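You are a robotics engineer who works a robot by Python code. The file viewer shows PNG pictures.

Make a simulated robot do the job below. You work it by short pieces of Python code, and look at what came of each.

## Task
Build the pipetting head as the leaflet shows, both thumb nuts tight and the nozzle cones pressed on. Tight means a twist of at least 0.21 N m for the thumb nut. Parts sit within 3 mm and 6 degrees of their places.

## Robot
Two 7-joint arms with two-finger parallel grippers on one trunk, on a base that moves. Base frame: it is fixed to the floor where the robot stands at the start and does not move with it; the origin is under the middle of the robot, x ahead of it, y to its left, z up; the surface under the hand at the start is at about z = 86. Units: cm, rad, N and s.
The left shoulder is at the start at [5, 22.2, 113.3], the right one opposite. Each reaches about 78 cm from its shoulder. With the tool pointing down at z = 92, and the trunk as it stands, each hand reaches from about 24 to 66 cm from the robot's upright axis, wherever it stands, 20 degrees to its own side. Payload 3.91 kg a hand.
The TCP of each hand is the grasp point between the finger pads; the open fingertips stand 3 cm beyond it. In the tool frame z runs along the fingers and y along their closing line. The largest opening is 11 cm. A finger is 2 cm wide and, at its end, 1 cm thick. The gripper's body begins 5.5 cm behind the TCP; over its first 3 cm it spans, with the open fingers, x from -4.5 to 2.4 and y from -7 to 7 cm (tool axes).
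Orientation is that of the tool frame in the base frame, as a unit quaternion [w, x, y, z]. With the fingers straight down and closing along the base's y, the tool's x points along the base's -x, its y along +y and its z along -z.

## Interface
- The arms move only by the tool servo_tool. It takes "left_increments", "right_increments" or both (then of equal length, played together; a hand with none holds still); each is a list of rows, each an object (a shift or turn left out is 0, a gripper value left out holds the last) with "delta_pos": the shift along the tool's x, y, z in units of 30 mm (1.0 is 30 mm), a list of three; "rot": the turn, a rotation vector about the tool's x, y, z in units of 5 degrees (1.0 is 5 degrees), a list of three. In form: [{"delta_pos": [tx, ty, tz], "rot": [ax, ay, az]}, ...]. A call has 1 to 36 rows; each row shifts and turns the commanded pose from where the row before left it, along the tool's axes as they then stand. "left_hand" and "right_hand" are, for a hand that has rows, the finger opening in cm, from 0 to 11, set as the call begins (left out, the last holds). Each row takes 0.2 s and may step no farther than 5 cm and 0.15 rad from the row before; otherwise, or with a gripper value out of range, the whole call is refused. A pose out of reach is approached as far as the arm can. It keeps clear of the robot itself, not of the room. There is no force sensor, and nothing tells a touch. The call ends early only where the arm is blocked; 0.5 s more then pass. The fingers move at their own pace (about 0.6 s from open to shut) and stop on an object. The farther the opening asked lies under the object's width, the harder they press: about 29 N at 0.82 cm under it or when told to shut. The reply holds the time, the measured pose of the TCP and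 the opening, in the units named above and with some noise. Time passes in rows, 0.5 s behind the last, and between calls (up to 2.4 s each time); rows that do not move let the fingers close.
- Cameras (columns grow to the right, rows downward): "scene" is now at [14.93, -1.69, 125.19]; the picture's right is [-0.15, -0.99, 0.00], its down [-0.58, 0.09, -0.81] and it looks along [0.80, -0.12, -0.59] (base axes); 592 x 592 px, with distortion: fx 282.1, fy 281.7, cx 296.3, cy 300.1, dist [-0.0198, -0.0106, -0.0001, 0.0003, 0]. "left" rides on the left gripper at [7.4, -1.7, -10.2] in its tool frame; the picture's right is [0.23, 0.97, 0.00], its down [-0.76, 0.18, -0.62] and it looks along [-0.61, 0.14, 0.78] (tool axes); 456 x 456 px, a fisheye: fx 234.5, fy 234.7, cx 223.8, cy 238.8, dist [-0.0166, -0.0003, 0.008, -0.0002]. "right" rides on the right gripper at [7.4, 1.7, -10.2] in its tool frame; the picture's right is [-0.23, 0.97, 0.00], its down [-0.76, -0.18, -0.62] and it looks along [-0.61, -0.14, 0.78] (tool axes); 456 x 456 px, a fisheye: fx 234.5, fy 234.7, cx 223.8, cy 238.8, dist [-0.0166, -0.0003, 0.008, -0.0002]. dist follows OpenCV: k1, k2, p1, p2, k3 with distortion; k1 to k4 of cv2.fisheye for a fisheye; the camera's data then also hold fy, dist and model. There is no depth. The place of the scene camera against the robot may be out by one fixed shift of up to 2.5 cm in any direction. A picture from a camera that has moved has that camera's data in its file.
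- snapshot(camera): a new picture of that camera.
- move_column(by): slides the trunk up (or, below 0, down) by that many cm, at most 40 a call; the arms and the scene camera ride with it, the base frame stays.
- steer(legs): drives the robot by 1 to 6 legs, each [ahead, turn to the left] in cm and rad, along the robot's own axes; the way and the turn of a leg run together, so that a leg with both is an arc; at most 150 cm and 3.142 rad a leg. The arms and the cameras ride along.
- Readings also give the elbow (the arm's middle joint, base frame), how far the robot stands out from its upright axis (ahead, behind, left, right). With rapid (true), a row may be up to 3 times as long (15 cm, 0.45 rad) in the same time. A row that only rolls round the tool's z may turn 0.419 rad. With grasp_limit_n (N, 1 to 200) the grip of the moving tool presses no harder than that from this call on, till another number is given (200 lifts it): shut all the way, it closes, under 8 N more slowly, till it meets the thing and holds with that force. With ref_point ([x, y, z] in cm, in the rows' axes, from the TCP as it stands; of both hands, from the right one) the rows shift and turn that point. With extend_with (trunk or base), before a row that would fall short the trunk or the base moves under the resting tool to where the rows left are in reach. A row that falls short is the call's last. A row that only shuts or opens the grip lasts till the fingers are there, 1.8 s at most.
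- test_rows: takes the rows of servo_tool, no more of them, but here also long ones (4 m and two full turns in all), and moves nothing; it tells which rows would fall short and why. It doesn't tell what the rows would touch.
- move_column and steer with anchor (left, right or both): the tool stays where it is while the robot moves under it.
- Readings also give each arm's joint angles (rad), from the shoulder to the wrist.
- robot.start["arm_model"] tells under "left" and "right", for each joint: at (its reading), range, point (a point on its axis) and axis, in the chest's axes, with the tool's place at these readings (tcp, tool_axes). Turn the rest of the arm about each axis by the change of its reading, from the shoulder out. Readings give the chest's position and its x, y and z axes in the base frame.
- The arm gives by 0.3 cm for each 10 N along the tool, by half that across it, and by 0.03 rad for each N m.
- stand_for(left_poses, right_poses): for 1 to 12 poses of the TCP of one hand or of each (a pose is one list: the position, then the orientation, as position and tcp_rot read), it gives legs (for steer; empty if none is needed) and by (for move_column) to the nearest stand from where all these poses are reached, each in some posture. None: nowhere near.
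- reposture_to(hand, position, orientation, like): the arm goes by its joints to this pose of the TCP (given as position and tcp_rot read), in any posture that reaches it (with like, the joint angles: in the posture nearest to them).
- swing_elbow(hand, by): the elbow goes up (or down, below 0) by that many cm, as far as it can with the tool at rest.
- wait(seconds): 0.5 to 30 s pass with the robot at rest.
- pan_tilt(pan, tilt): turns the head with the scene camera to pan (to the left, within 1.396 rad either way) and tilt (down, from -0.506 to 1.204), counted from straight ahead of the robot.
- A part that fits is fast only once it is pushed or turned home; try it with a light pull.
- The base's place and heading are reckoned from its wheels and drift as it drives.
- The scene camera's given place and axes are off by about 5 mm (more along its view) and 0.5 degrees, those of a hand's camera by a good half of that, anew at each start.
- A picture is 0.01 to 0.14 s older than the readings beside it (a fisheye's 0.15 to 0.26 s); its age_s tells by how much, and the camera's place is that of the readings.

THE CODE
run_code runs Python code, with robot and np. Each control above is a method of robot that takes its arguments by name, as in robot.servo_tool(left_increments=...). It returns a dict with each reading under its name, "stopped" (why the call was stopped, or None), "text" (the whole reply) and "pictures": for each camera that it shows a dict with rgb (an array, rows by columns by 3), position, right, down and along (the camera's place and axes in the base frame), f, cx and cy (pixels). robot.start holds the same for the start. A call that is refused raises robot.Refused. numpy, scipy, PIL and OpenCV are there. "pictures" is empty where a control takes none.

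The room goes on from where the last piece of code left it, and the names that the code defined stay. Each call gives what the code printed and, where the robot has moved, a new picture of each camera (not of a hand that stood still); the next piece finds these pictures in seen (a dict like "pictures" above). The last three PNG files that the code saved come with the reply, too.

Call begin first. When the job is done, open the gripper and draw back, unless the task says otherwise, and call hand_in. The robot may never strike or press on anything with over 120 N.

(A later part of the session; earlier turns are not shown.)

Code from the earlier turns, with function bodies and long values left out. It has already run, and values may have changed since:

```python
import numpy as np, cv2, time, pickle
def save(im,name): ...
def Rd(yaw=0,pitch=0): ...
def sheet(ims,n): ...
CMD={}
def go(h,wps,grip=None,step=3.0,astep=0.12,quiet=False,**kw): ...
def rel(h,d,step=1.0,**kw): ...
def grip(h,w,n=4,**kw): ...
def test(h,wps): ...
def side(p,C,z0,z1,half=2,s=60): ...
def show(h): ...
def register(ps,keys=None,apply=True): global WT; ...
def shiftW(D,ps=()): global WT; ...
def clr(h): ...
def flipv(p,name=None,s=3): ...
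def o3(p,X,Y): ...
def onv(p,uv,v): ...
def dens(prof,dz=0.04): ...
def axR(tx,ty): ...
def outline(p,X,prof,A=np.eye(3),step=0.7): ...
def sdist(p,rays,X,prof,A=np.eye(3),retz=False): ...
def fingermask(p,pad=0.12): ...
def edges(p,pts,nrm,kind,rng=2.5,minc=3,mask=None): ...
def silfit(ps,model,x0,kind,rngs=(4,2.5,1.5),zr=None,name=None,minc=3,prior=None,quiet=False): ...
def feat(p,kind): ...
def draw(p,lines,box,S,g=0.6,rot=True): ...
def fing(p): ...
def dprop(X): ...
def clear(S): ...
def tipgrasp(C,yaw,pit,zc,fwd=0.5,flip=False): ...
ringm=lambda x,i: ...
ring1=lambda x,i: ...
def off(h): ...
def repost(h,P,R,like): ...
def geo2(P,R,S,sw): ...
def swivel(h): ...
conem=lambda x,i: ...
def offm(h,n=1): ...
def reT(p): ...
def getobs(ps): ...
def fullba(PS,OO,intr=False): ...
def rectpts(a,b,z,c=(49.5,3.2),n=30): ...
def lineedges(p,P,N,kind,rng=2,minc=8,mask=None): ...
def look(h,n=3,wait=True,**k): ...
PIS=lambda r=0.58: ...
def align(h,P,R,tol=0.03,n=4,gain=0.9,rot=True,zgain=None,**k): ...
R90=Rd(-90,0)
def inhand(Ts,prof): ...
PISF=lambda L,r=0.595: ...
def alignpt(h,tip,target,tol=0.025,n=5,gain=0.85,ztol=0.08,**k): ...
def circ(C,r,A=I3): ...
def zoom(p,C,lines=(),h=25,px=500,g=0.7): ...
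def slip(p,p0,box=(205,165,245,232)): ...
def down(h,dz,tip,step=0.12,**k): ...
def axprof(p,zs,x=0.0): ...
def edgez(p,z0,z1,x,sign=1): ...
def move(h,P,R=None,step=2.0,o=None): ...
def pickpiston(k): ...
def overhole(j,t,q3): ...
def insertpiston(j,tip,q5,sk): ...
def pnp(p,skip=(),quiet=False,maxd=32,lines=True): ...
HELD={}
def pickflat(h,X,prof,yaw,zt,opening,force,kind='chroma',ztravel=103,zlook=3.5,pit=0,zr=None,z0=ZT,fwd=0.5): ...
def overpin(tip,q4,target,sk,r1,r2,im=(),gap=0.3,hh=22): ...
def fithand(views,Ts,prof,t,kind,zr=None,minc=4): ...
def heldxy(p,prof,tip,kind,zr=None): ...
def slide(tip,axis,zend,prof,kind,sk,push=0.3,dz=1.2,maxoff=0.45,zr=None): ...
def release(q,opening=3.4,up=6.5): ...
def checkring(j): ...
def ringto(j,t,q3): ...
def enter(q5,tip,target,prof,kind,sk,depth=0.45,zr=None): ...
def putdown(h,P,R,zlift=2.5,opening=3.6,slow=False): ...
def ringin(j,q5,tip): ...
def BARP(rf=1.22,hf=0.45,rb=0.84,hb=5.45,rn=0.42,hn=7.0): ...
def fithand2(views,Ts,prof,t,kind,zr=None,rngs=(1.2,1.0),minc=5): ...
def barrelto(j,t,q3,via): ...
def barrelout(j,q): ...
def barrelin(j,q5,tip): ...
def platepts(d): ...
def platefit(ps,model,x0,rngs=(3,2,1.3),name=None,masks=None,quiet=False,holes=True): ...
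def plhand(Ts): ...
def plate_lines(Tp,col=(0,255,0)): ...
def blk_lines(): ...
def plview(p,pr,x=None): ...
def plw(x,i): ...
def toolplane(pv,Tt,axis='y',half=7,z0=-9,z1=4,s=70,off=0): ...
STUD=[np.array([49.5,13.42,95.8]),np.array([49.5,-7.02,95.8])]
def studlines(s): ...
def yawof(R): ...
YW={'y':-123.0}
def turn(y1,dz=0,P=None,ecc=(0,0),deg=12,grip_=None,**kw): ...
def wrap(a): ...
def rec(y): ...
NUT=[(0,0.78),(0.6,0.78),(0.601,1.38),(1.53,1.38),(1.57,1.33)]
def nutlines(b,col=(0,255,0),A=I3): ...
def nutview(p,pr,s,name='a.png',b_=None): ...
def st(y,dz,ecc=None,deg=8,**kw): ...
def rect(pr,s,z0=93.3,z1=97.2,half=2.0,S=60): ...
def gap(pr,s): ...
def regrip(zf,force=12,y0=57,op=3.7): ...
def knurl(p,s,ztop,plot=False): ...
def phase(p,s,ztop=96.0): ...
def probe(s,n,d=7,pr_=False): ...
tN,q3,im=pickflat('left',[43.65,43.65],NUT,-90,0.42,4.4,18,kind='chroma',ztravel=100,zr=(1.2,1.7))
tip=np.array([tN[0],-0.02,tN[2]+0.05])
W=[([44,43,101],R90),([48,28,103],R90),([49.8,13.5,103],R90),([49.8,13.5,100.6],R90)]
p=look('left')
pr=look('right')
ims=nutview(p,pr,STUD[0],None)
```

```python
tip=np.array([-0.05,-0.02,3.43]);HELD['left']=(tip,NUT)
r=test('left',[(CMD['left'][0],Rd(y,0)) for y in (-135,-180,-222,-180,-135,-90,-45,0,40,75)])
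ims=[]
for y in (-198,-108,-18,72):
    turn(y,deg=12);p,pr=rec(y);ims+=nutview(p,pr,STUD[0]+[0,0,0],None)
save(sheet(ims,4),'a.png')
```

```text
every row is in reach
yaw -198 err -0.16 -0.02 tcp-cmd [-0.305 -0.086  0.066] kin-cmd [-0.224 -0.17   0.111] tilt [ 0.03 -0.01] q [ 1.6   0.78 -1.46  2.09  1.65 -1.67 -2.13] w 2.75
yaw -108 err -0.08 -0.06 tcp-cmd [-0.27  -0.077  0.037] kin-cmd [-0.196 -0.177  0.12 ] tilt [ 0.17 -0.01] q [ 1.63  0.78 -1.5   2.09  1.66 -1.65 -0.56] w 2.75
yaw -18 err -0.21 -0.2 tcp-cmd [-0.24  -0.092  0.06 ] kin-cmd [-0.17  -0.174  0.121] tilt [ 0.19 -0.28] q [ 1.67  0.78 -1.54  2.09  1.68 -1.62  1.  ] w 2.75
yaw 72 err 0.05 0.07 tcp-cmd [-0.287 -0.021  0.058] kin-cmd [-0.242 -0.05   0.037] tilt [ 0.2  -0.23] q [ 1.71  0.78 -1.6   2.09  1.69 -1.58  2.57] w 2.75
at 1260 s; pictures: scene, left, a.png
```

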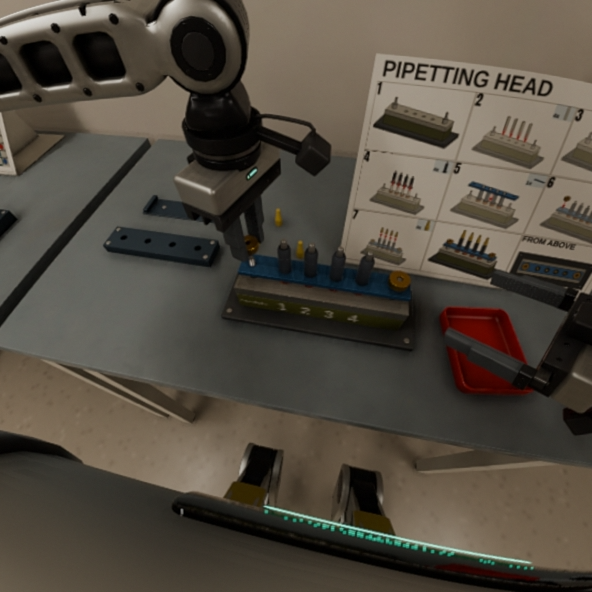

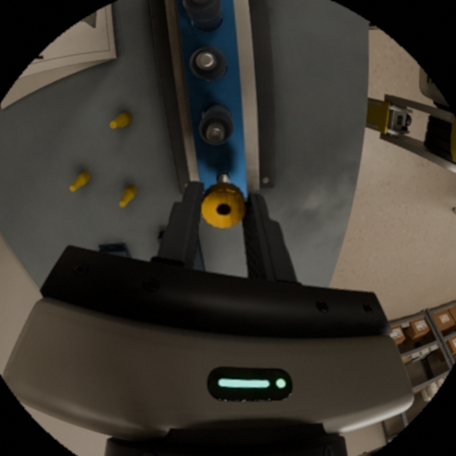

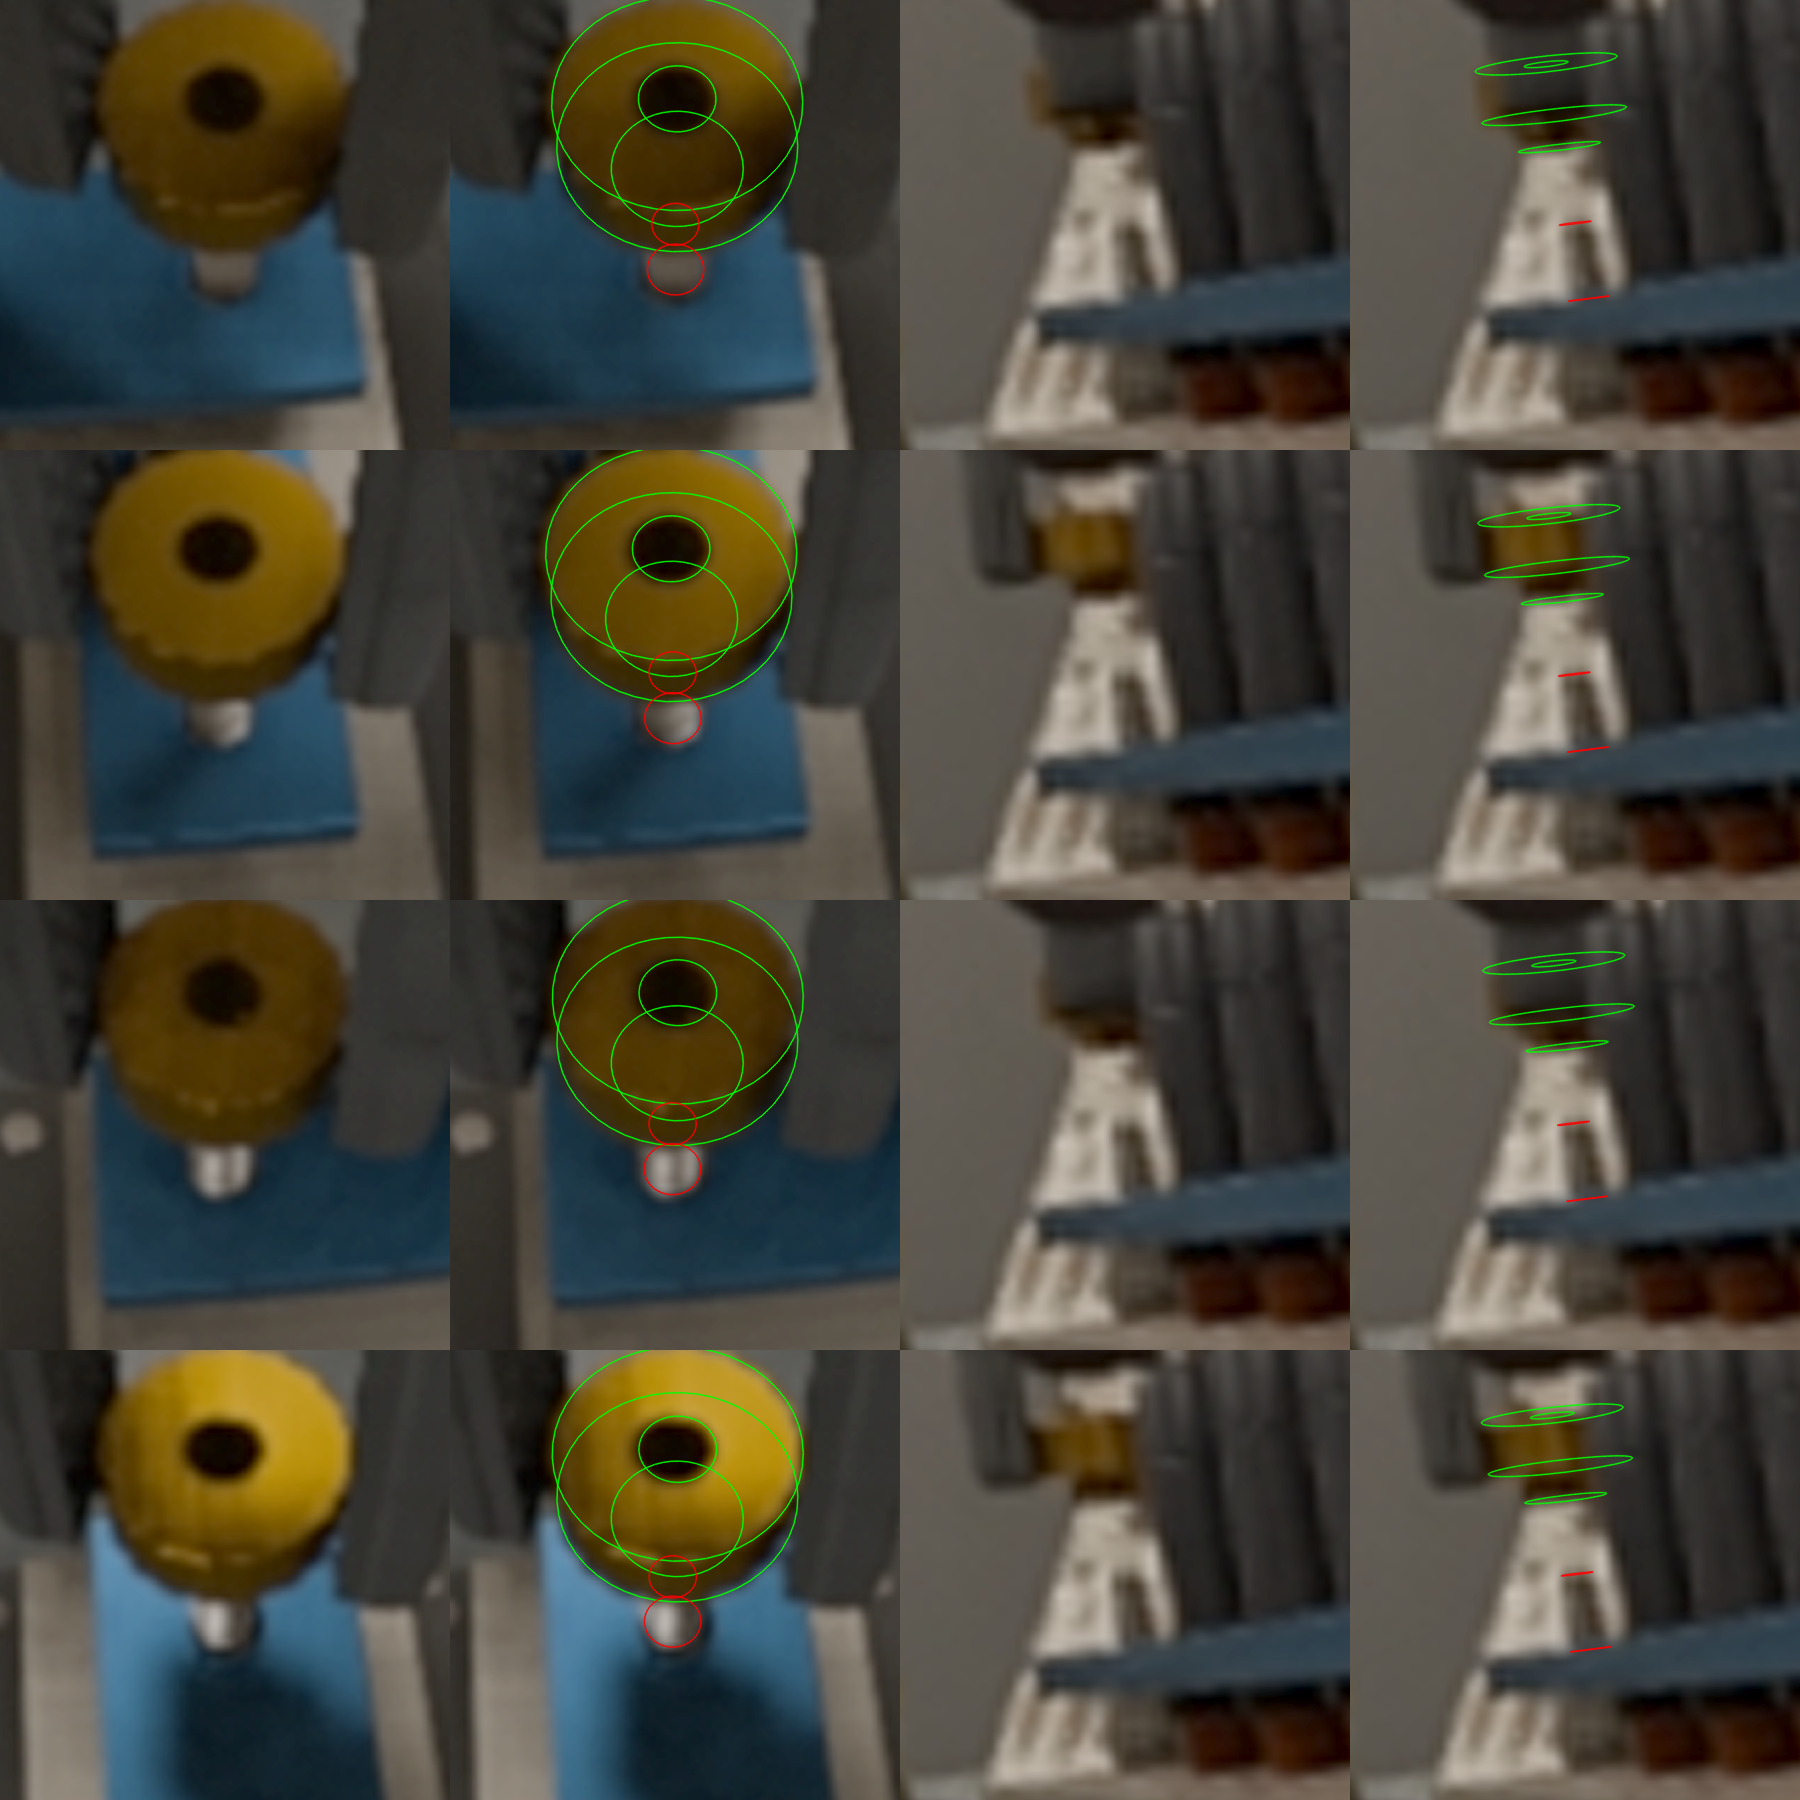

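```python
p=alignpt('left',tip,STUD[0]+[0,0,0.35],tol=0.04,ztol=0.13,gain=0.7,n=5)
p=down('left',0.45,tip)
for i in range(6):
    p=down('left',0.17,tip)
    if p['T'][2,3]-CMD['left'][0][2]>0.19: print('contact');break
pr=look('right',quiet=True);_=nutview(p,pr,STUD[0])
```

```text
e [-0.058 -0.098 -1.085] tilt [ 0.19 -0.22] pnp d [-0.05  0.04  0.03]
  e [-0.011  0.056 -0.474] tilt [ 0.18 -0.14] pnp d [-0.04  0.06  0.  ]
  e [ 0.094 -0.032 -0.133] tilt [ 0.17 -0.16] pnp d [-0.03  0.08 -0.03]
  e [-0.01   0.01   0.049] tilt [ 0.21 -0.17] pnp d [-0.07  0.01 -0.02]
  tip [49.532 13.306 95.688] tcp-cmd [-0.335 -0.175  0.152] tilt [ 0.26 -0.14] w 2.75
  tip [49.477 13.332 95.563] tcp-cmd [-0.394 -0.151  0.197] tilt [ 0.31 -0.11] w 2.75
contact
at 1267 s; pictures: scene, left, a.png
```

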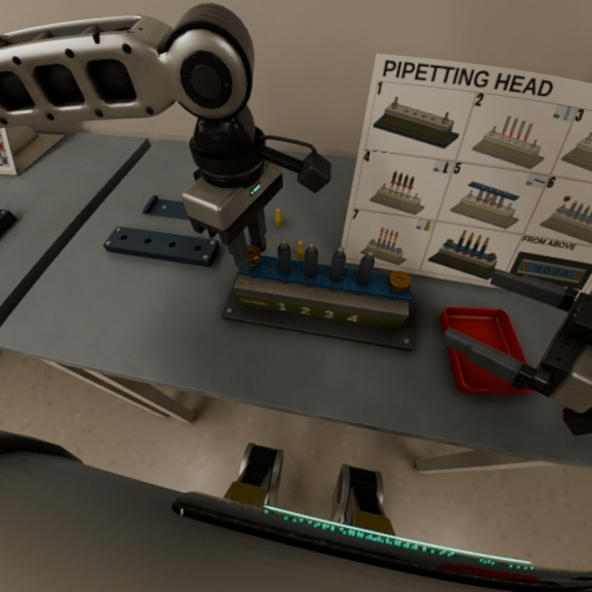

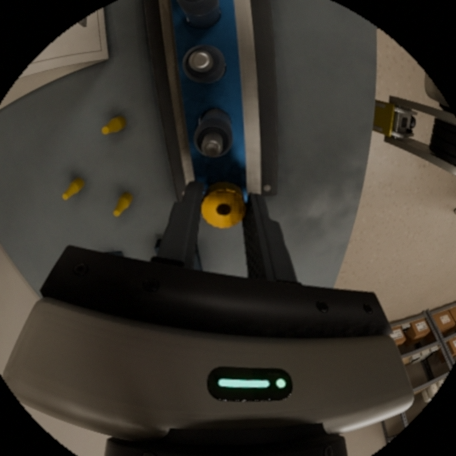

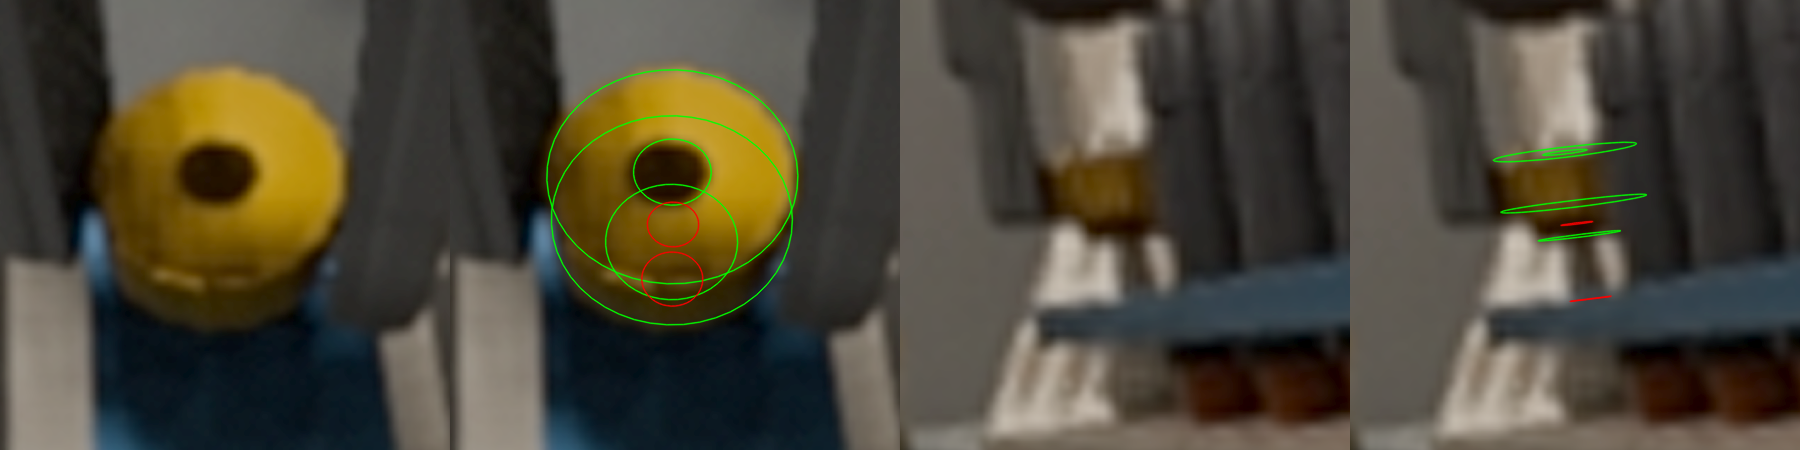

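```python
rel('left',[0,0.05,0],quiet=True)
for i in range(5):
    p=down('left',0.16,tip)
    z=(p['T']@np.r_[tip,1])[2]
    if p['T'][2,3]-CMD['left'][0][2]>(0.22 if z<95.15 else 0.36): print('contact');break
pr=look('right',quiet=True);_=nutview(p,pr,STUD[0])
```

```text
tip [49.569 13.36  95.432] tcp-cmd [-0.296 -0.168  0.226] tilt [ 0.22 -0.18] w 2.75
  tip [49.587 13.383 95.288] tcp-cmd [-0.274 -0.145  0.243] tilt [ 0.16 -0.18] w 2.75
  tip [49.526 13.347 95.077] tcp-cmd [-0.332 -0.18   0.191] tilt [ 0.1  -0.19] w 2.7
  tip [49.531 13.358 95.08 ] tcp-cmd [-0.323 -0.17   0.355] tilt [ 0.02 -0.19] w 2.7
contact
at 1272 s; pictures: scene, left, a.png
```

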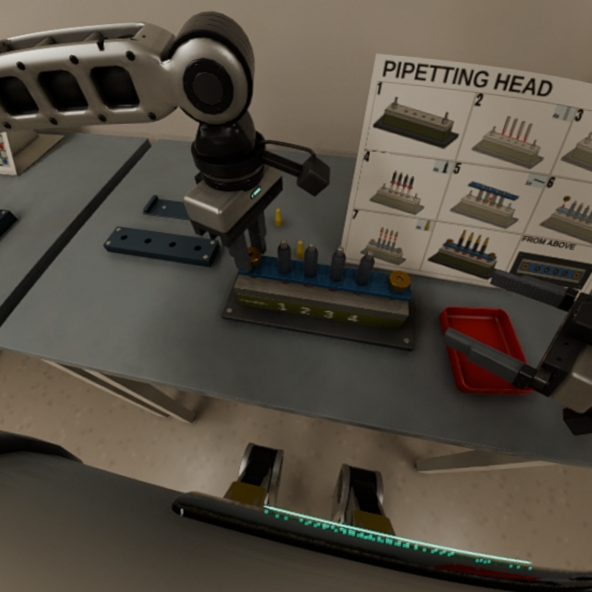

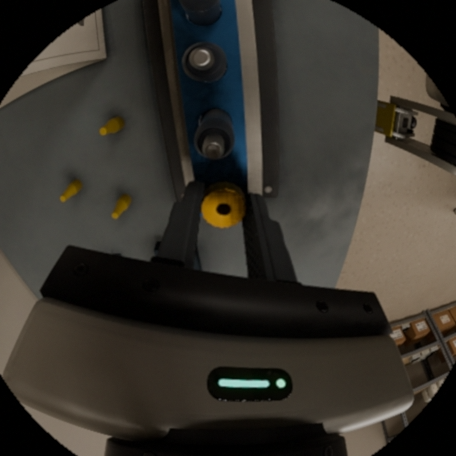

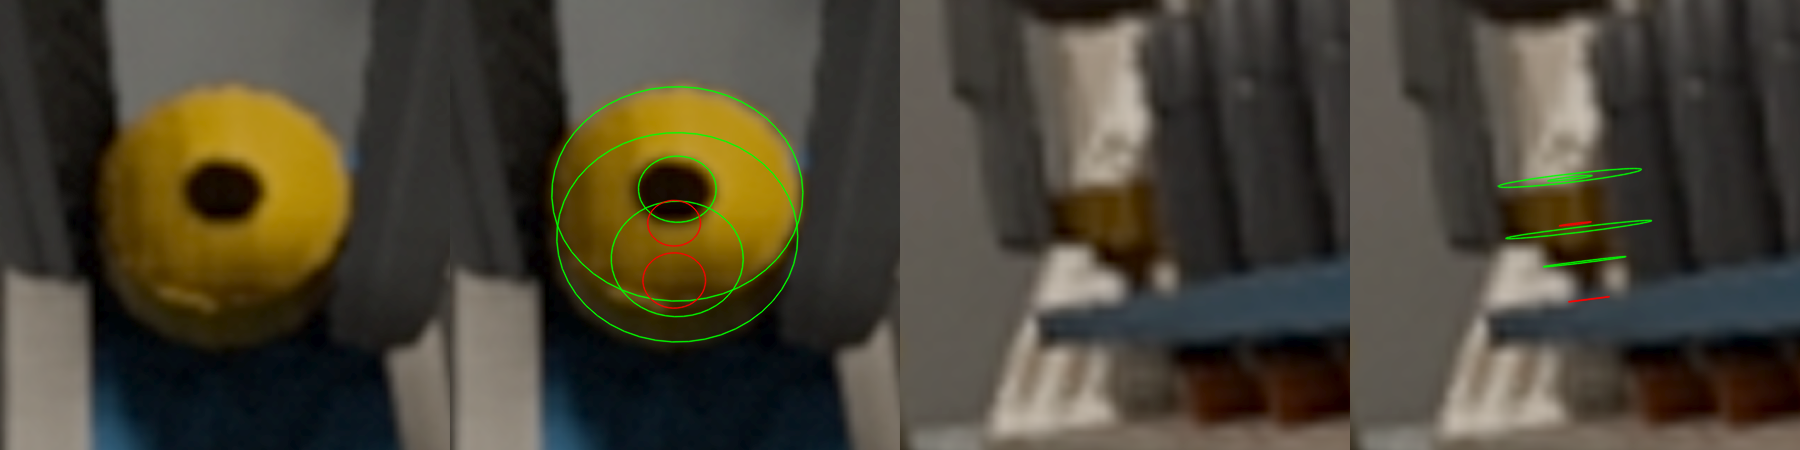

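```python
AX=np.array([49.82,13.52]);S0=np.array([49.51,13.39,95.8])
def nutz(p,s):
    "height of the nut's top, from where its outline is seen, given its axis"
    z=96.3
    for i in range(2):
        c,_,_=knurl(p,s,z);d=np.array(s[:2])-p['position'][:2];r=np.linalg.norm(d);k=((c[:2]-p['position'][:2])@d/r)/r
        z=p['position'][2]-(p['position'][2]-z)/k
    return round(z,2)
ims=[]
turn(-222,deg=8);p,pr=rec(-222);print('top',nutz(p,S0));ims+=nutview(p,pr,STUD[0],None)
rel('left',[0,0,0.1],quiet=True)
tip=np.array([0,-0.02,3.35]);HELD['left']=(tip,NUT);zf=94.88
for k in range(2):
    regrip(zf-0.1,y0=72);turn(-222,deg=8);p,pr=rec(-222);zf-=0.103;print('top',nutz(p,S0))
    ims+=nutview(p,pr,STUD[0],None,b_=np.r_[S0[:2],zf])
save(sheet(ims,4),'a.png')
```

```text
yaw -222 err -0.11 -0.12 tcp-cmd [-0.294 -0.097  0.181] kin-cmd [-0.249 -0.138  0.231] tilt [ 0.08 -0.23] q [ 1.59  0.78 -1.54  2.1   1.6  -1.6  -2.56] w 2.7
top 96.53
width 3.72
width 2.74
yaw -222 err -0.24 -0.31 tcp-cmd [-0.307 -0.111  0.057] kin-cmd [-0.25  -0.173  0.15 ] tilt [-0.08 -0.06] q [ 1.58  0.78 -1.54  2.09  1.6  -1.6  -2.56] w 2.74
top 96.44
width 3.75
width 2.7
yaw -222 err -0.02 -0.03 tcp-cmd [-0.315 -0.102 -0.018] kin-cmd [-0.263 -0.121  0.05 ] tilt [0.04 0.13] q [ 1.59  0.78 -1.55  2.1   1.6  -1.59 -2.56] w 2.71
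top 96.33
at 1316 s; pictures: scene, left, a.png
```

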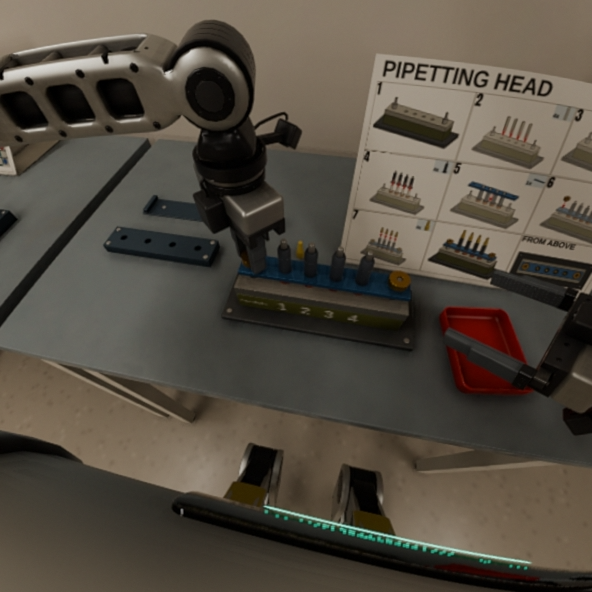

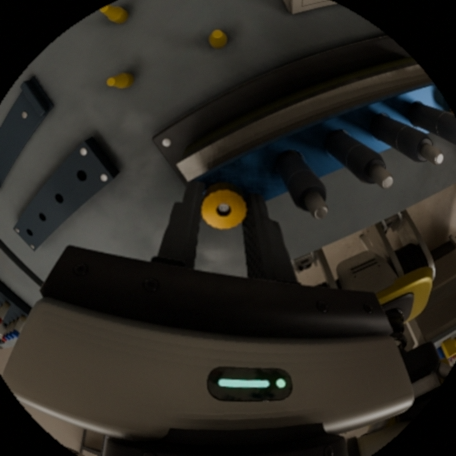

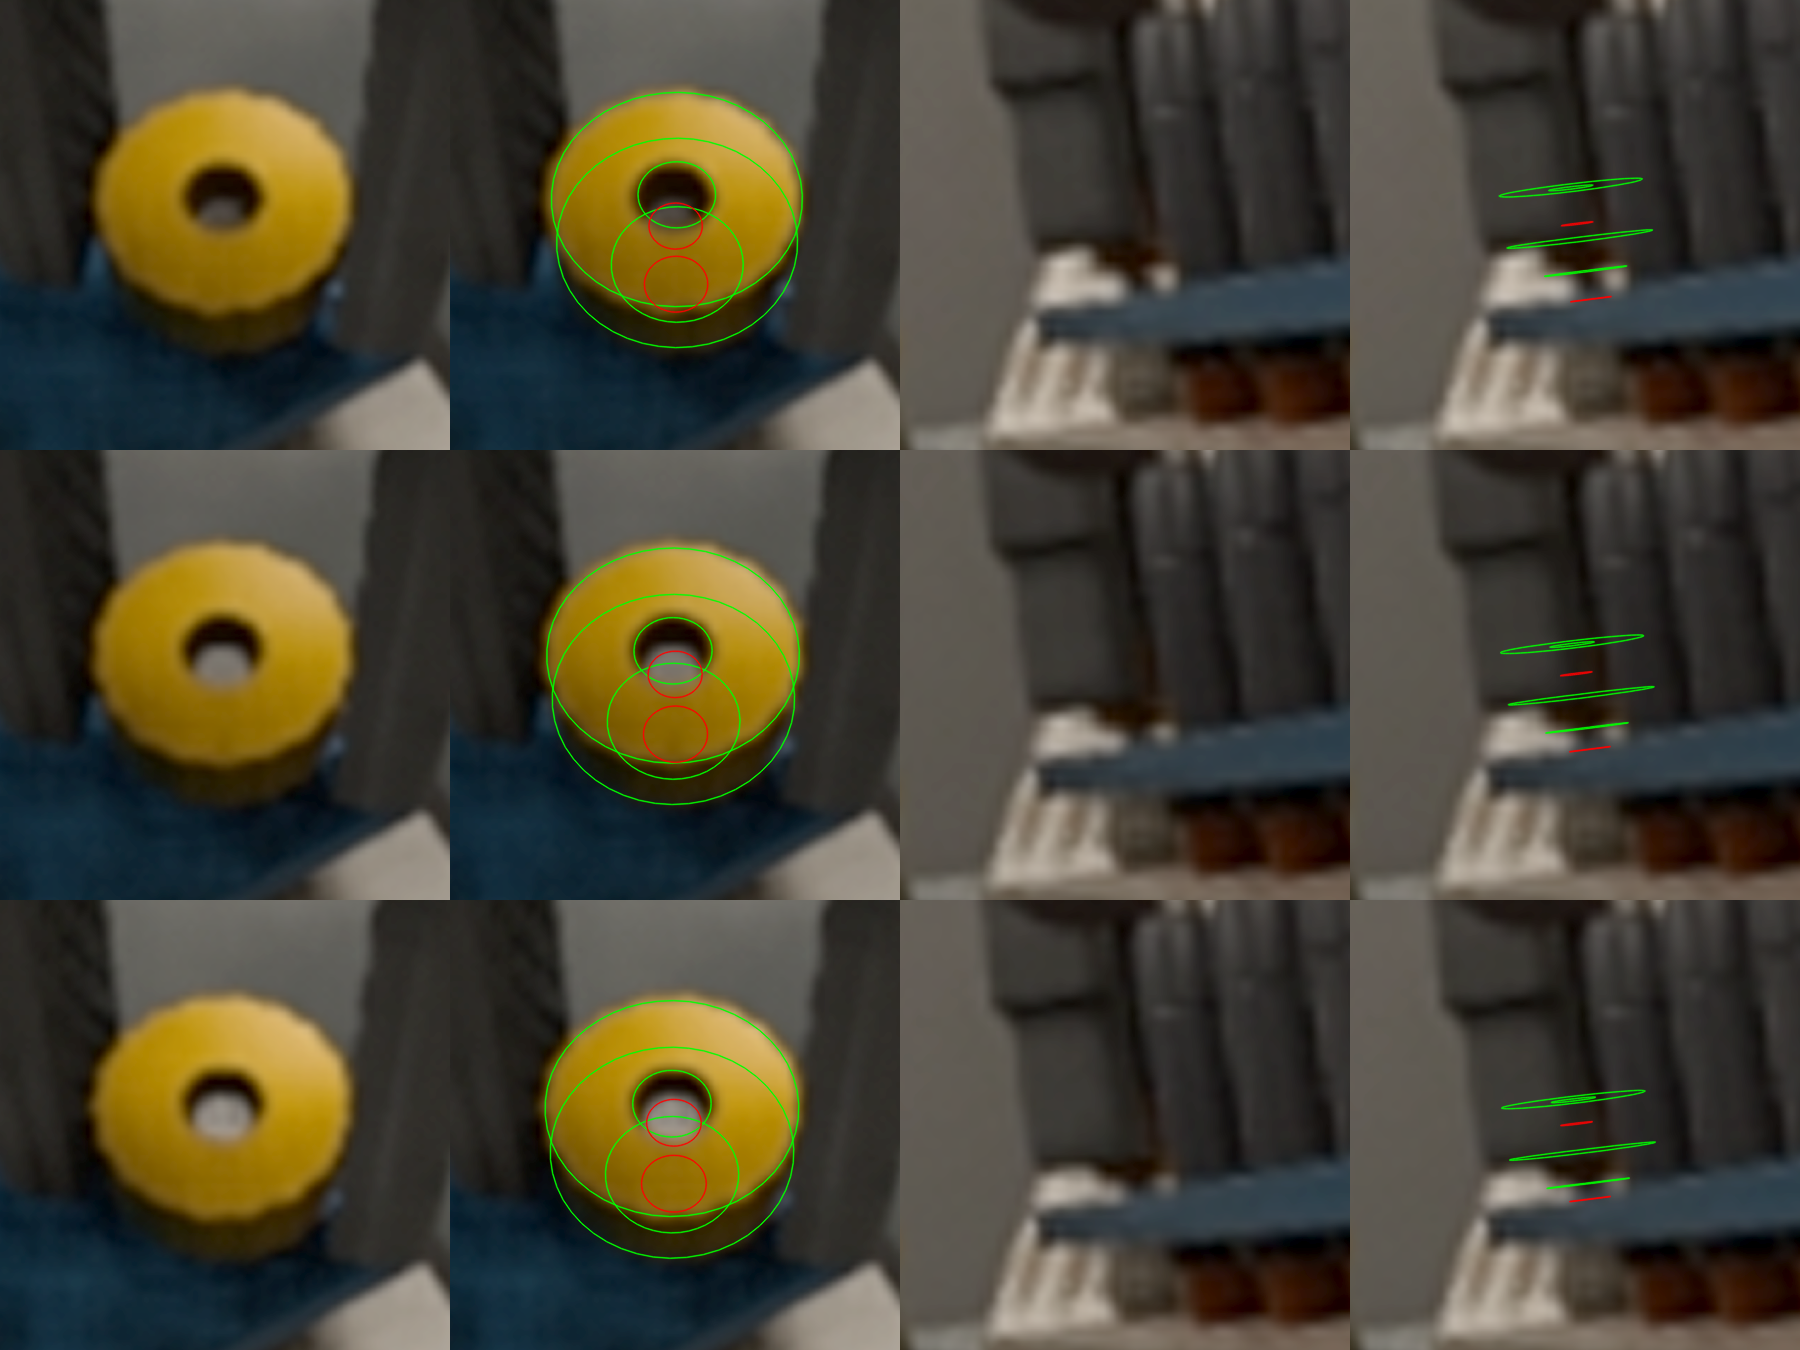

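```python
ims=[]
for k in range(2):
    regrip(zf-0.08,y0=72);turn(-222,deg=8);p,pr=rec(-222);zf-=0.103;print('top',nutz(p,S0))
    ims+=nutview(p,pr,STUD[0],None,b_=np.r_[S0[:2],zf])
save(sheet(ims,4),'a.png')
regrip(94.42,y0=-105);PS=probe(S0,5,d=7)
```

```text
width 3.7
width 2.71
yaw -222 err 0.12 0.18 tcp-cmd [-0.312 -0.117  0.024] kin-cmd [-0.247 -0.143  0.081] tilt [-0.01  0.05] q [ 1.6   0.78 -1.56  2.09  1.6  -1.59 -2.55] w 2.7
top 96.25
width 3.69
width 2.72
yaw -222 err -0.06 -0.03 tcp-cmd [-0.304 -0.114  0.091] kin-cmd [-0.271 -0.136  0.129] tilt [ 0.08 -0.03] q [ 1.6   0.78 -1.56  2.1   1.6  -1.58 -2.56] w 2.68
top 96.14
width 3.68
width 2.7
  yaw -105 lag -0.04 0.03 knurl (np.float64(12.5), np.float64(0.0052)) w 2.7 off [-0.32 -0.1   0.08]
  yaw -112 lag 0.03 0.1 knurl (np.float64(6.6), np.float64(0.0092)) w 2.7 off [-0.32 -0.09  0.08]
  yaw -119 lag -0.1 -0.01 knurl (np.float64(1.4), np.float64(0.0081)) w 2.72 off [-0.35 -0.11  0.06]
  yaw -126 lag 0.0 0.03 knurl (np.float64(1.4), np.float64(0.0072)) w 2.74 off [-0.34 -0.11  0.03]
  yaw -133 lag 0.0 0.12 knurl (np.float64(0.6), np.float64(0.0104)) w 2.73 off [-0.36 -0.11  0.06]
  yaw -140 lag 0.09 0.14 knurl (np.float64(19.6), np.float64(0.0086)) w 2.68 off [-0.29 -0.04  0.08]
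at 1364 s; pictures: scene, left, a.png
```

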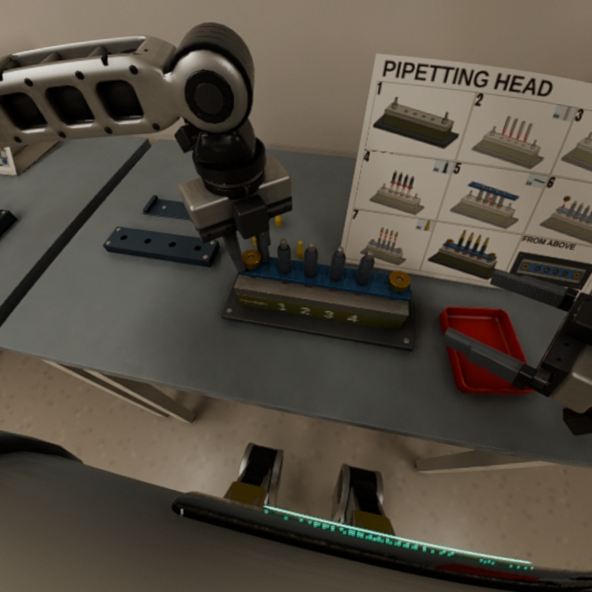

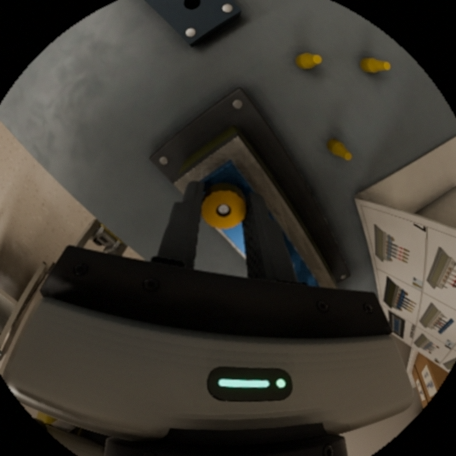

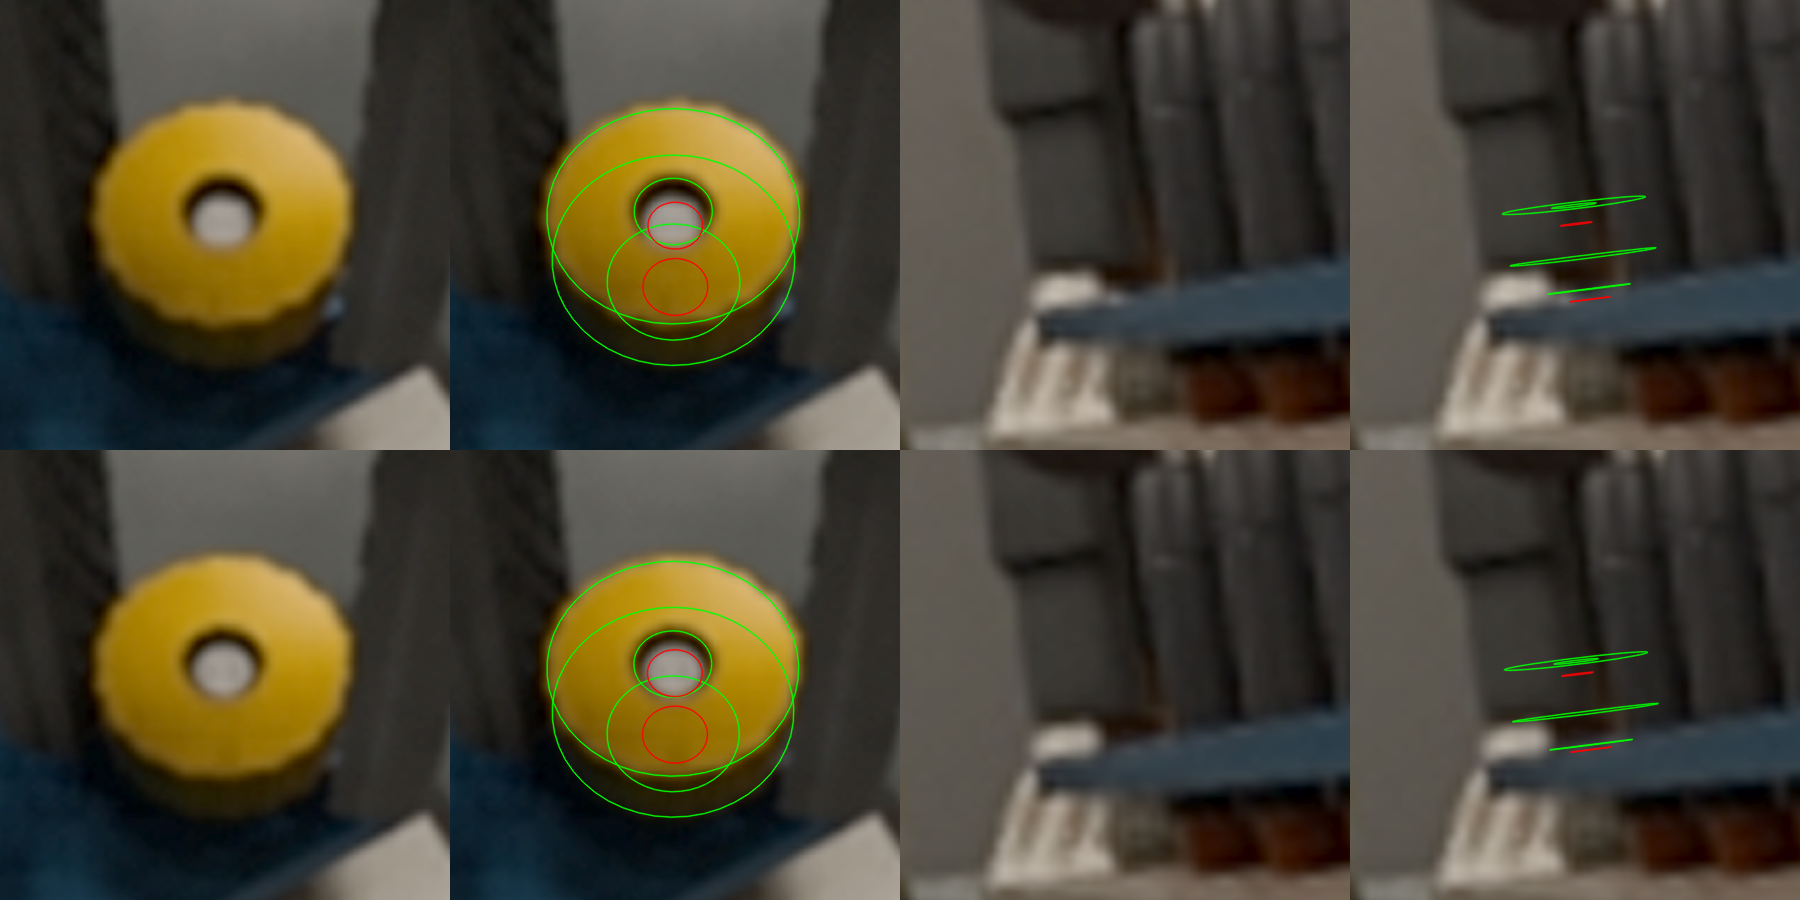

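```python
regrip(94.42,force=200,y0=-100);PS=probe(S0,7,d=7)
regrip(94.42,force=200,y0=-100);PS=probe(S0,7,d=7)
grip('left',3.7,n=3);_=probe(S0,1,d=3)
```

```text
width 3.72
width 2.69
  yaw -100 lag 0.1 0.17 knurl (np.float64(20.0), np.float64(0.007)) w 2.69 off [-0.34 -0.07  0.08]
  yaw -107 lag 0.27 0.34 knurl (np.float64(14.5), np.float64(0.0076)) w 2.69 off [-0.32 -0.08  0.07]
  yaw -114 lag 0.2 0.29 knurl (np.float64(13.4), np.float64(0.0081)) w 2.67 off [-0.29 -0.01  0.07]
  yaw -121 lag 0.29 0.31 knurl (np.float64(14.1), np.float64(0.0098)) w 2.63 off [-0.34 -0.12  0.07]
  yaw -128 lag 0.08 0.13 knurl (np.float64(7.5), np.float64(0.0117)) w 2.63 off [-0.36 -0.13  0.06]
  yaw -135 lag 0.2 0.17 knurl (np.float64(0.5), np.float64(0.0107)) w 2.63 off [-0.34 -0.12  0.08]
  yaw -142 lag 0.25 0.28 knurl (np.float64(13.8), np.float64(0.0113)) w 2.63 off [-0.34 -0.1   0.08]
  yaw -149 lag 0.19 0.22 knurl (np.float64(6.0), np.float64(0.0101)) w 2.63 off [-0.36 -0.11  0.05]
width 3.76
width 2.69
  yaw -100 lag 0.12 0.19 knurl (np.float64(11.1), np.float64(0.0026)) w 2.69 off [-0.32 -0.16 -0.03]
  yaw -107 lag 0.29 0.38 knurl (np.float64(6.5), np.float64(0.0081)) w 2.68 off [-0.34 -0.13  0.01]
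  yaw -114 lag 0.06 0.18 knurl (np.float64(6.7), np.float64(0.0083)) w 2.66 off [-0.34 -0.13  0.02]
  yaw -121 lag 0.43 0.49 knurl (np.float64(5.6), np.float64(0.0081)) w 2.64 off [-0.32 -0.09  0.03]
  yaw -128 lag 0.59 0.62 knurl (np.float64(18.9), np.float64(0.0071)) w 2.64 off [-0.33 -0.1   0.01]
  yaw -135 lag 0.35 0.28 knurl (np.float64(13.4), np.float64(0.0093)) w 2.64 off [-0.31 -0.09  0.03]
  yaw -142 lag 0.27 0.29 knurl (np.float64(6.6), np.float64(0.0085)) w 2.64 off [-0.31 -0.07  0.03]
  yaw -149 lag 0.55 0.49 knurl (np.float64(19.9), np.float64(0.0098)) w 2.65 off [-0.34 -0.08  0.04]
width 3.75
  yaw -149 lag 0.09 0.15 knurl (np.float64(19.6), np.float64(0.0078)) w 3.75 off [-0.48 -0.06  0.07]
  yaw -152 lag -0.02 -0.03 knurl (np.float64(0.4), np.float64(0.0097)) w 3.75 off [-0.33 -0.03  0.04]
at 1396 s; pictures: scene, left
```

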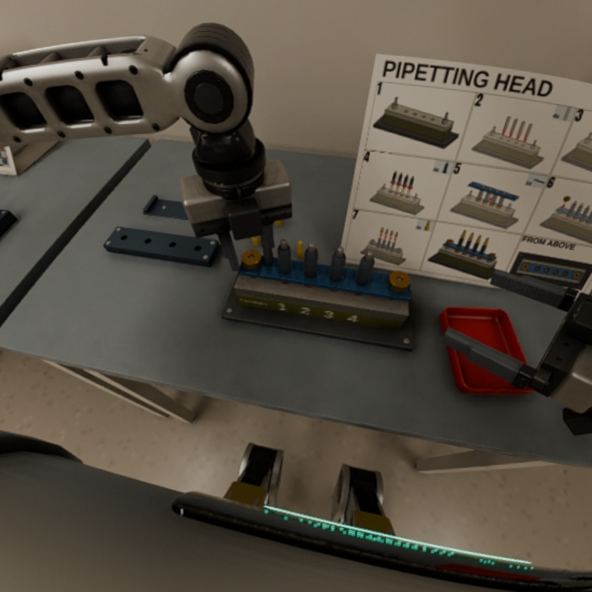

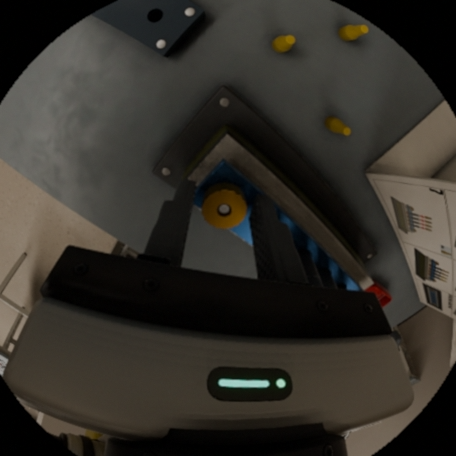

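```python
regrip(94.42,force=200,y0=-105);PS=probe(S0,7,d=6)
grip('left',3.7,n=3);_=probe(S0,1,d=3)
```

```text
width 3.75
width 2.71
  yaw -105 lag 0.09 0.15 knurl (np.float64(0.4), np.float64(0.0065)) w 2.71 off [-0.33 -0.09  0.05]
  yaw -111 lag 0.01 0.09 knurl (np.float64(19.9), np.float64(0.0091)) w 2.64 off [-0.33 -0.1   0.04]
  yaw -117 lag 0.43 0.48 knurl (np.float64(19.1), np.float64(0.0109)) w 2.65 off [-0.35 -0.13  0.04]
  yaw -123 lag 0.59 0.57 knurl (np.float64(16.7), np.float64(0.0077)) w 2.66 off [-0.34 -0.11  0.04]
  yaw -129 lag 0.53 0.56 knurl (np.float64(10.0), np.float64(0.0083)) w 2.66 off [-0.36 -0.11  0.03]
  yaw -135 lag 0.24 0.3 knurl (np.float64(9.6), np.float64(0.0082)) w 2.69 off [-0.33 -0.11  0.05]
  yaw -141 lag 0.45 0.47 knurl (np.float64(9.9), np.float64(0.0093)) w 2.7 off [-0.29 -0.08  0.05]
  yaw -147 lag 0.31 0.38 knurl (np.float64(7.1), np.float64(0.0074)) w 2.68 off [-0.32 -0.06  0.02]
width 3.67
  yaw -147 lag 0.31 0.38 knurl (np.float64(7.1), np.float64(0.0098)) w 3.67 off [-0.32 -0.06  0.02]
  yaw -150 lag -0.02 0.07 knurl (np.float64(7.7), np.float64(0.011)) w 3.67 off [-0.29 -0.16  0.05]
at 1413 s; pictures: scene
```

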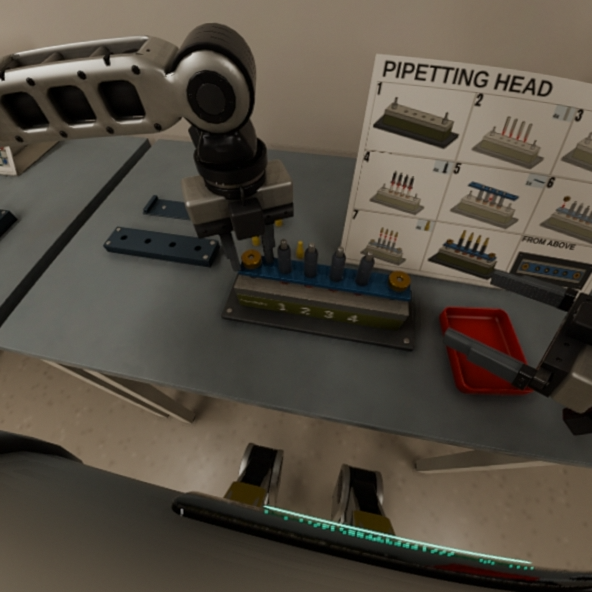

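```python
rel('left',[0,0,7.3],step=1.0,quiet=True);turn(-105,deg=15);HELD['left']=None
AX=np.array([49.81,-6.93])
go('left',[(np.r_[AX,105],None)],step=2.0,quiet=True,grip=4.0)
go('left',[(np.r_[AX,100.0],None)],step=1.0,quiet=True)
p=look('left');print(p['T'][:3,3]-CMD['left'][0])
e=np.r_[49.52,-7.03]-p['T'][:2,3];print(e)
if np.abs(e).max()<0.25:
    AX=AX+e*0.5
    go('left',[(np.r_[AX,97.9],None)],step=0.5,quiet=True);HELD['left']=(tip,NUT)
    regrip(94.42,force=200,y0=-105);PS=probe(STUD[1],7,d=6)
    grip('left',3.7,n=3);_=probe(STUD[1],1,d=3)
```

```text
pnp left [] 30 d [-0.061 -0.124  0.035] sd [0.036 0.017 0.034] med 0.31 tcp [ 49.525  -7.364 100.155]
[-0.285 -0.434  0.155]
[-0.005  0.334]
at 1420 s; pictures: scene, left
```

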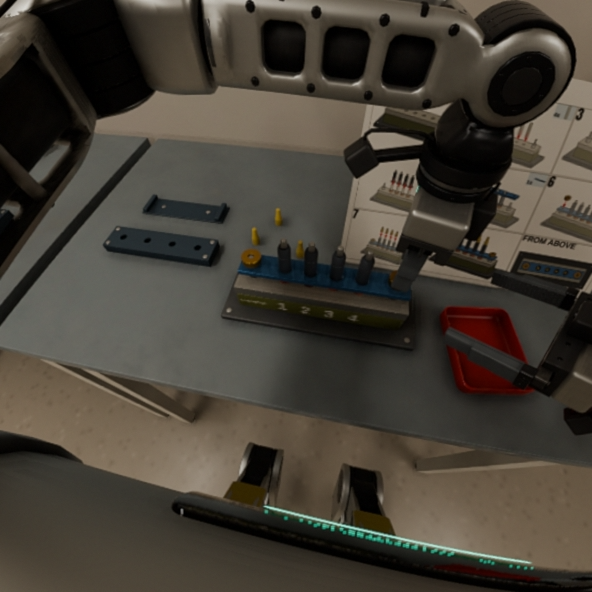

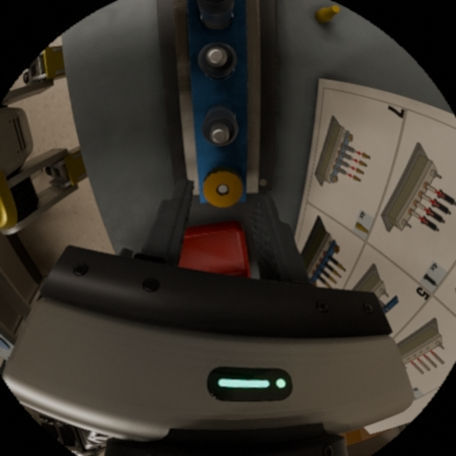

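```python
HELD['left']=None
p=alignpt('left',np.zeros(3),[49.52,-7.03,98.6],tol=0.06,ztol=0.2,gain=0.7,n=4)
AX=CMD['left'][0][:2].copy();print(AX,p['T'][:3,3]-CMD['left'][0])
HELD['left']=(tip,NUT)
go('left',[(np.r_[AX,97.8],None)],step=0.3,quiet=True)
regrip(94.42,force=200,y0=-105);PS=probe(STUD[1],7,d=6)
grip('left',3.7,n=3);_=probe(STUD[1],1,d=3)
```

```text
e [-0.014  0.349 -1.574] tilt [ 0.14 -0.15] pnp d [-0.03 -0.14  0.05]
  e [ 0.127 -0.089 -0.442] tilt [ 0.2  -0.07] pnp d [-0.14 -0.02  0.03]
  e [ 0.124 -0.102 -0.235] tilt [ 0.21 -0.03] pnp d [-0.07  0.01 -0.  ]
  e [-0.007  0.134 -0.038] tilt [ 0.23 -0.1 ] pnp d [-0.06 -0.01 -0.02]
  e [ 0.016 -0.055 -0.046] tilt [ 0.21 -0.08] pnp d [-0.09  0.04  0.02]
[49.971 -6.726] [-0.467 -0.249  0.249]
width 3.71
width 2.67
  yaw -105 lag 0.27 0.28 knurl (np.float64(18.1), np.float64(0.0107)) w 2.67 off [-0.45 -0.2   0.27]
  yaw -111 lag 0.56 0.55 knurl (np.float64(17.5), np.float64(0.0098)) w 2.64 off [-0.45 -0.24  0.25]
  yaw -117 lag 0.36 0.33 knurl (np.float64(16.3), np.float64(0.0083)) w 2.67 off [-0.44 -0.24  0.22]
  yaw -123 lag 0.52 0.48 knurl (np.float64(15.7), np.float64(0.009)) w 2.69 off [-0.48 -0.33  0.19]
  yaw -129 lag 0.37 0.34 knurl (np.float64(15.8), np.float64(0.0074)) w 2.7 off [-0.47 -0.29  0.13]
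  yaw -135 lag 0.07 0.13 knurl (np.float64(15.3), np.float64(0.0095)) w 2.66 off [-0.34 -0.19  0.24]
  yaw -141 lag 0.39 0.43 knurl (np.float64(15.2), np.float64(0.0079)) w 2.63 off [-0.36 -0.2   0.17]
  yaw -147 lag 0.48 0.5 knurl (np.float64(13.5), np.float64(0.0061)) w 2.66 off [-0.38 -0.22  0.17]
width 3.64
  yaw -147 lag -0.11 -0.05 knurl (np.float64(13.7), np.float64(0.0092)) w 3.64 off [-0.49 -0.15  0.14]
  yaw -150 lag 0.23 0.34 knurl (np.float64(13.5), np.float64(0.011)) w 3.64 off [-0.37 -0.17  0.15]
at 1442 s; pictures: scene, left
```

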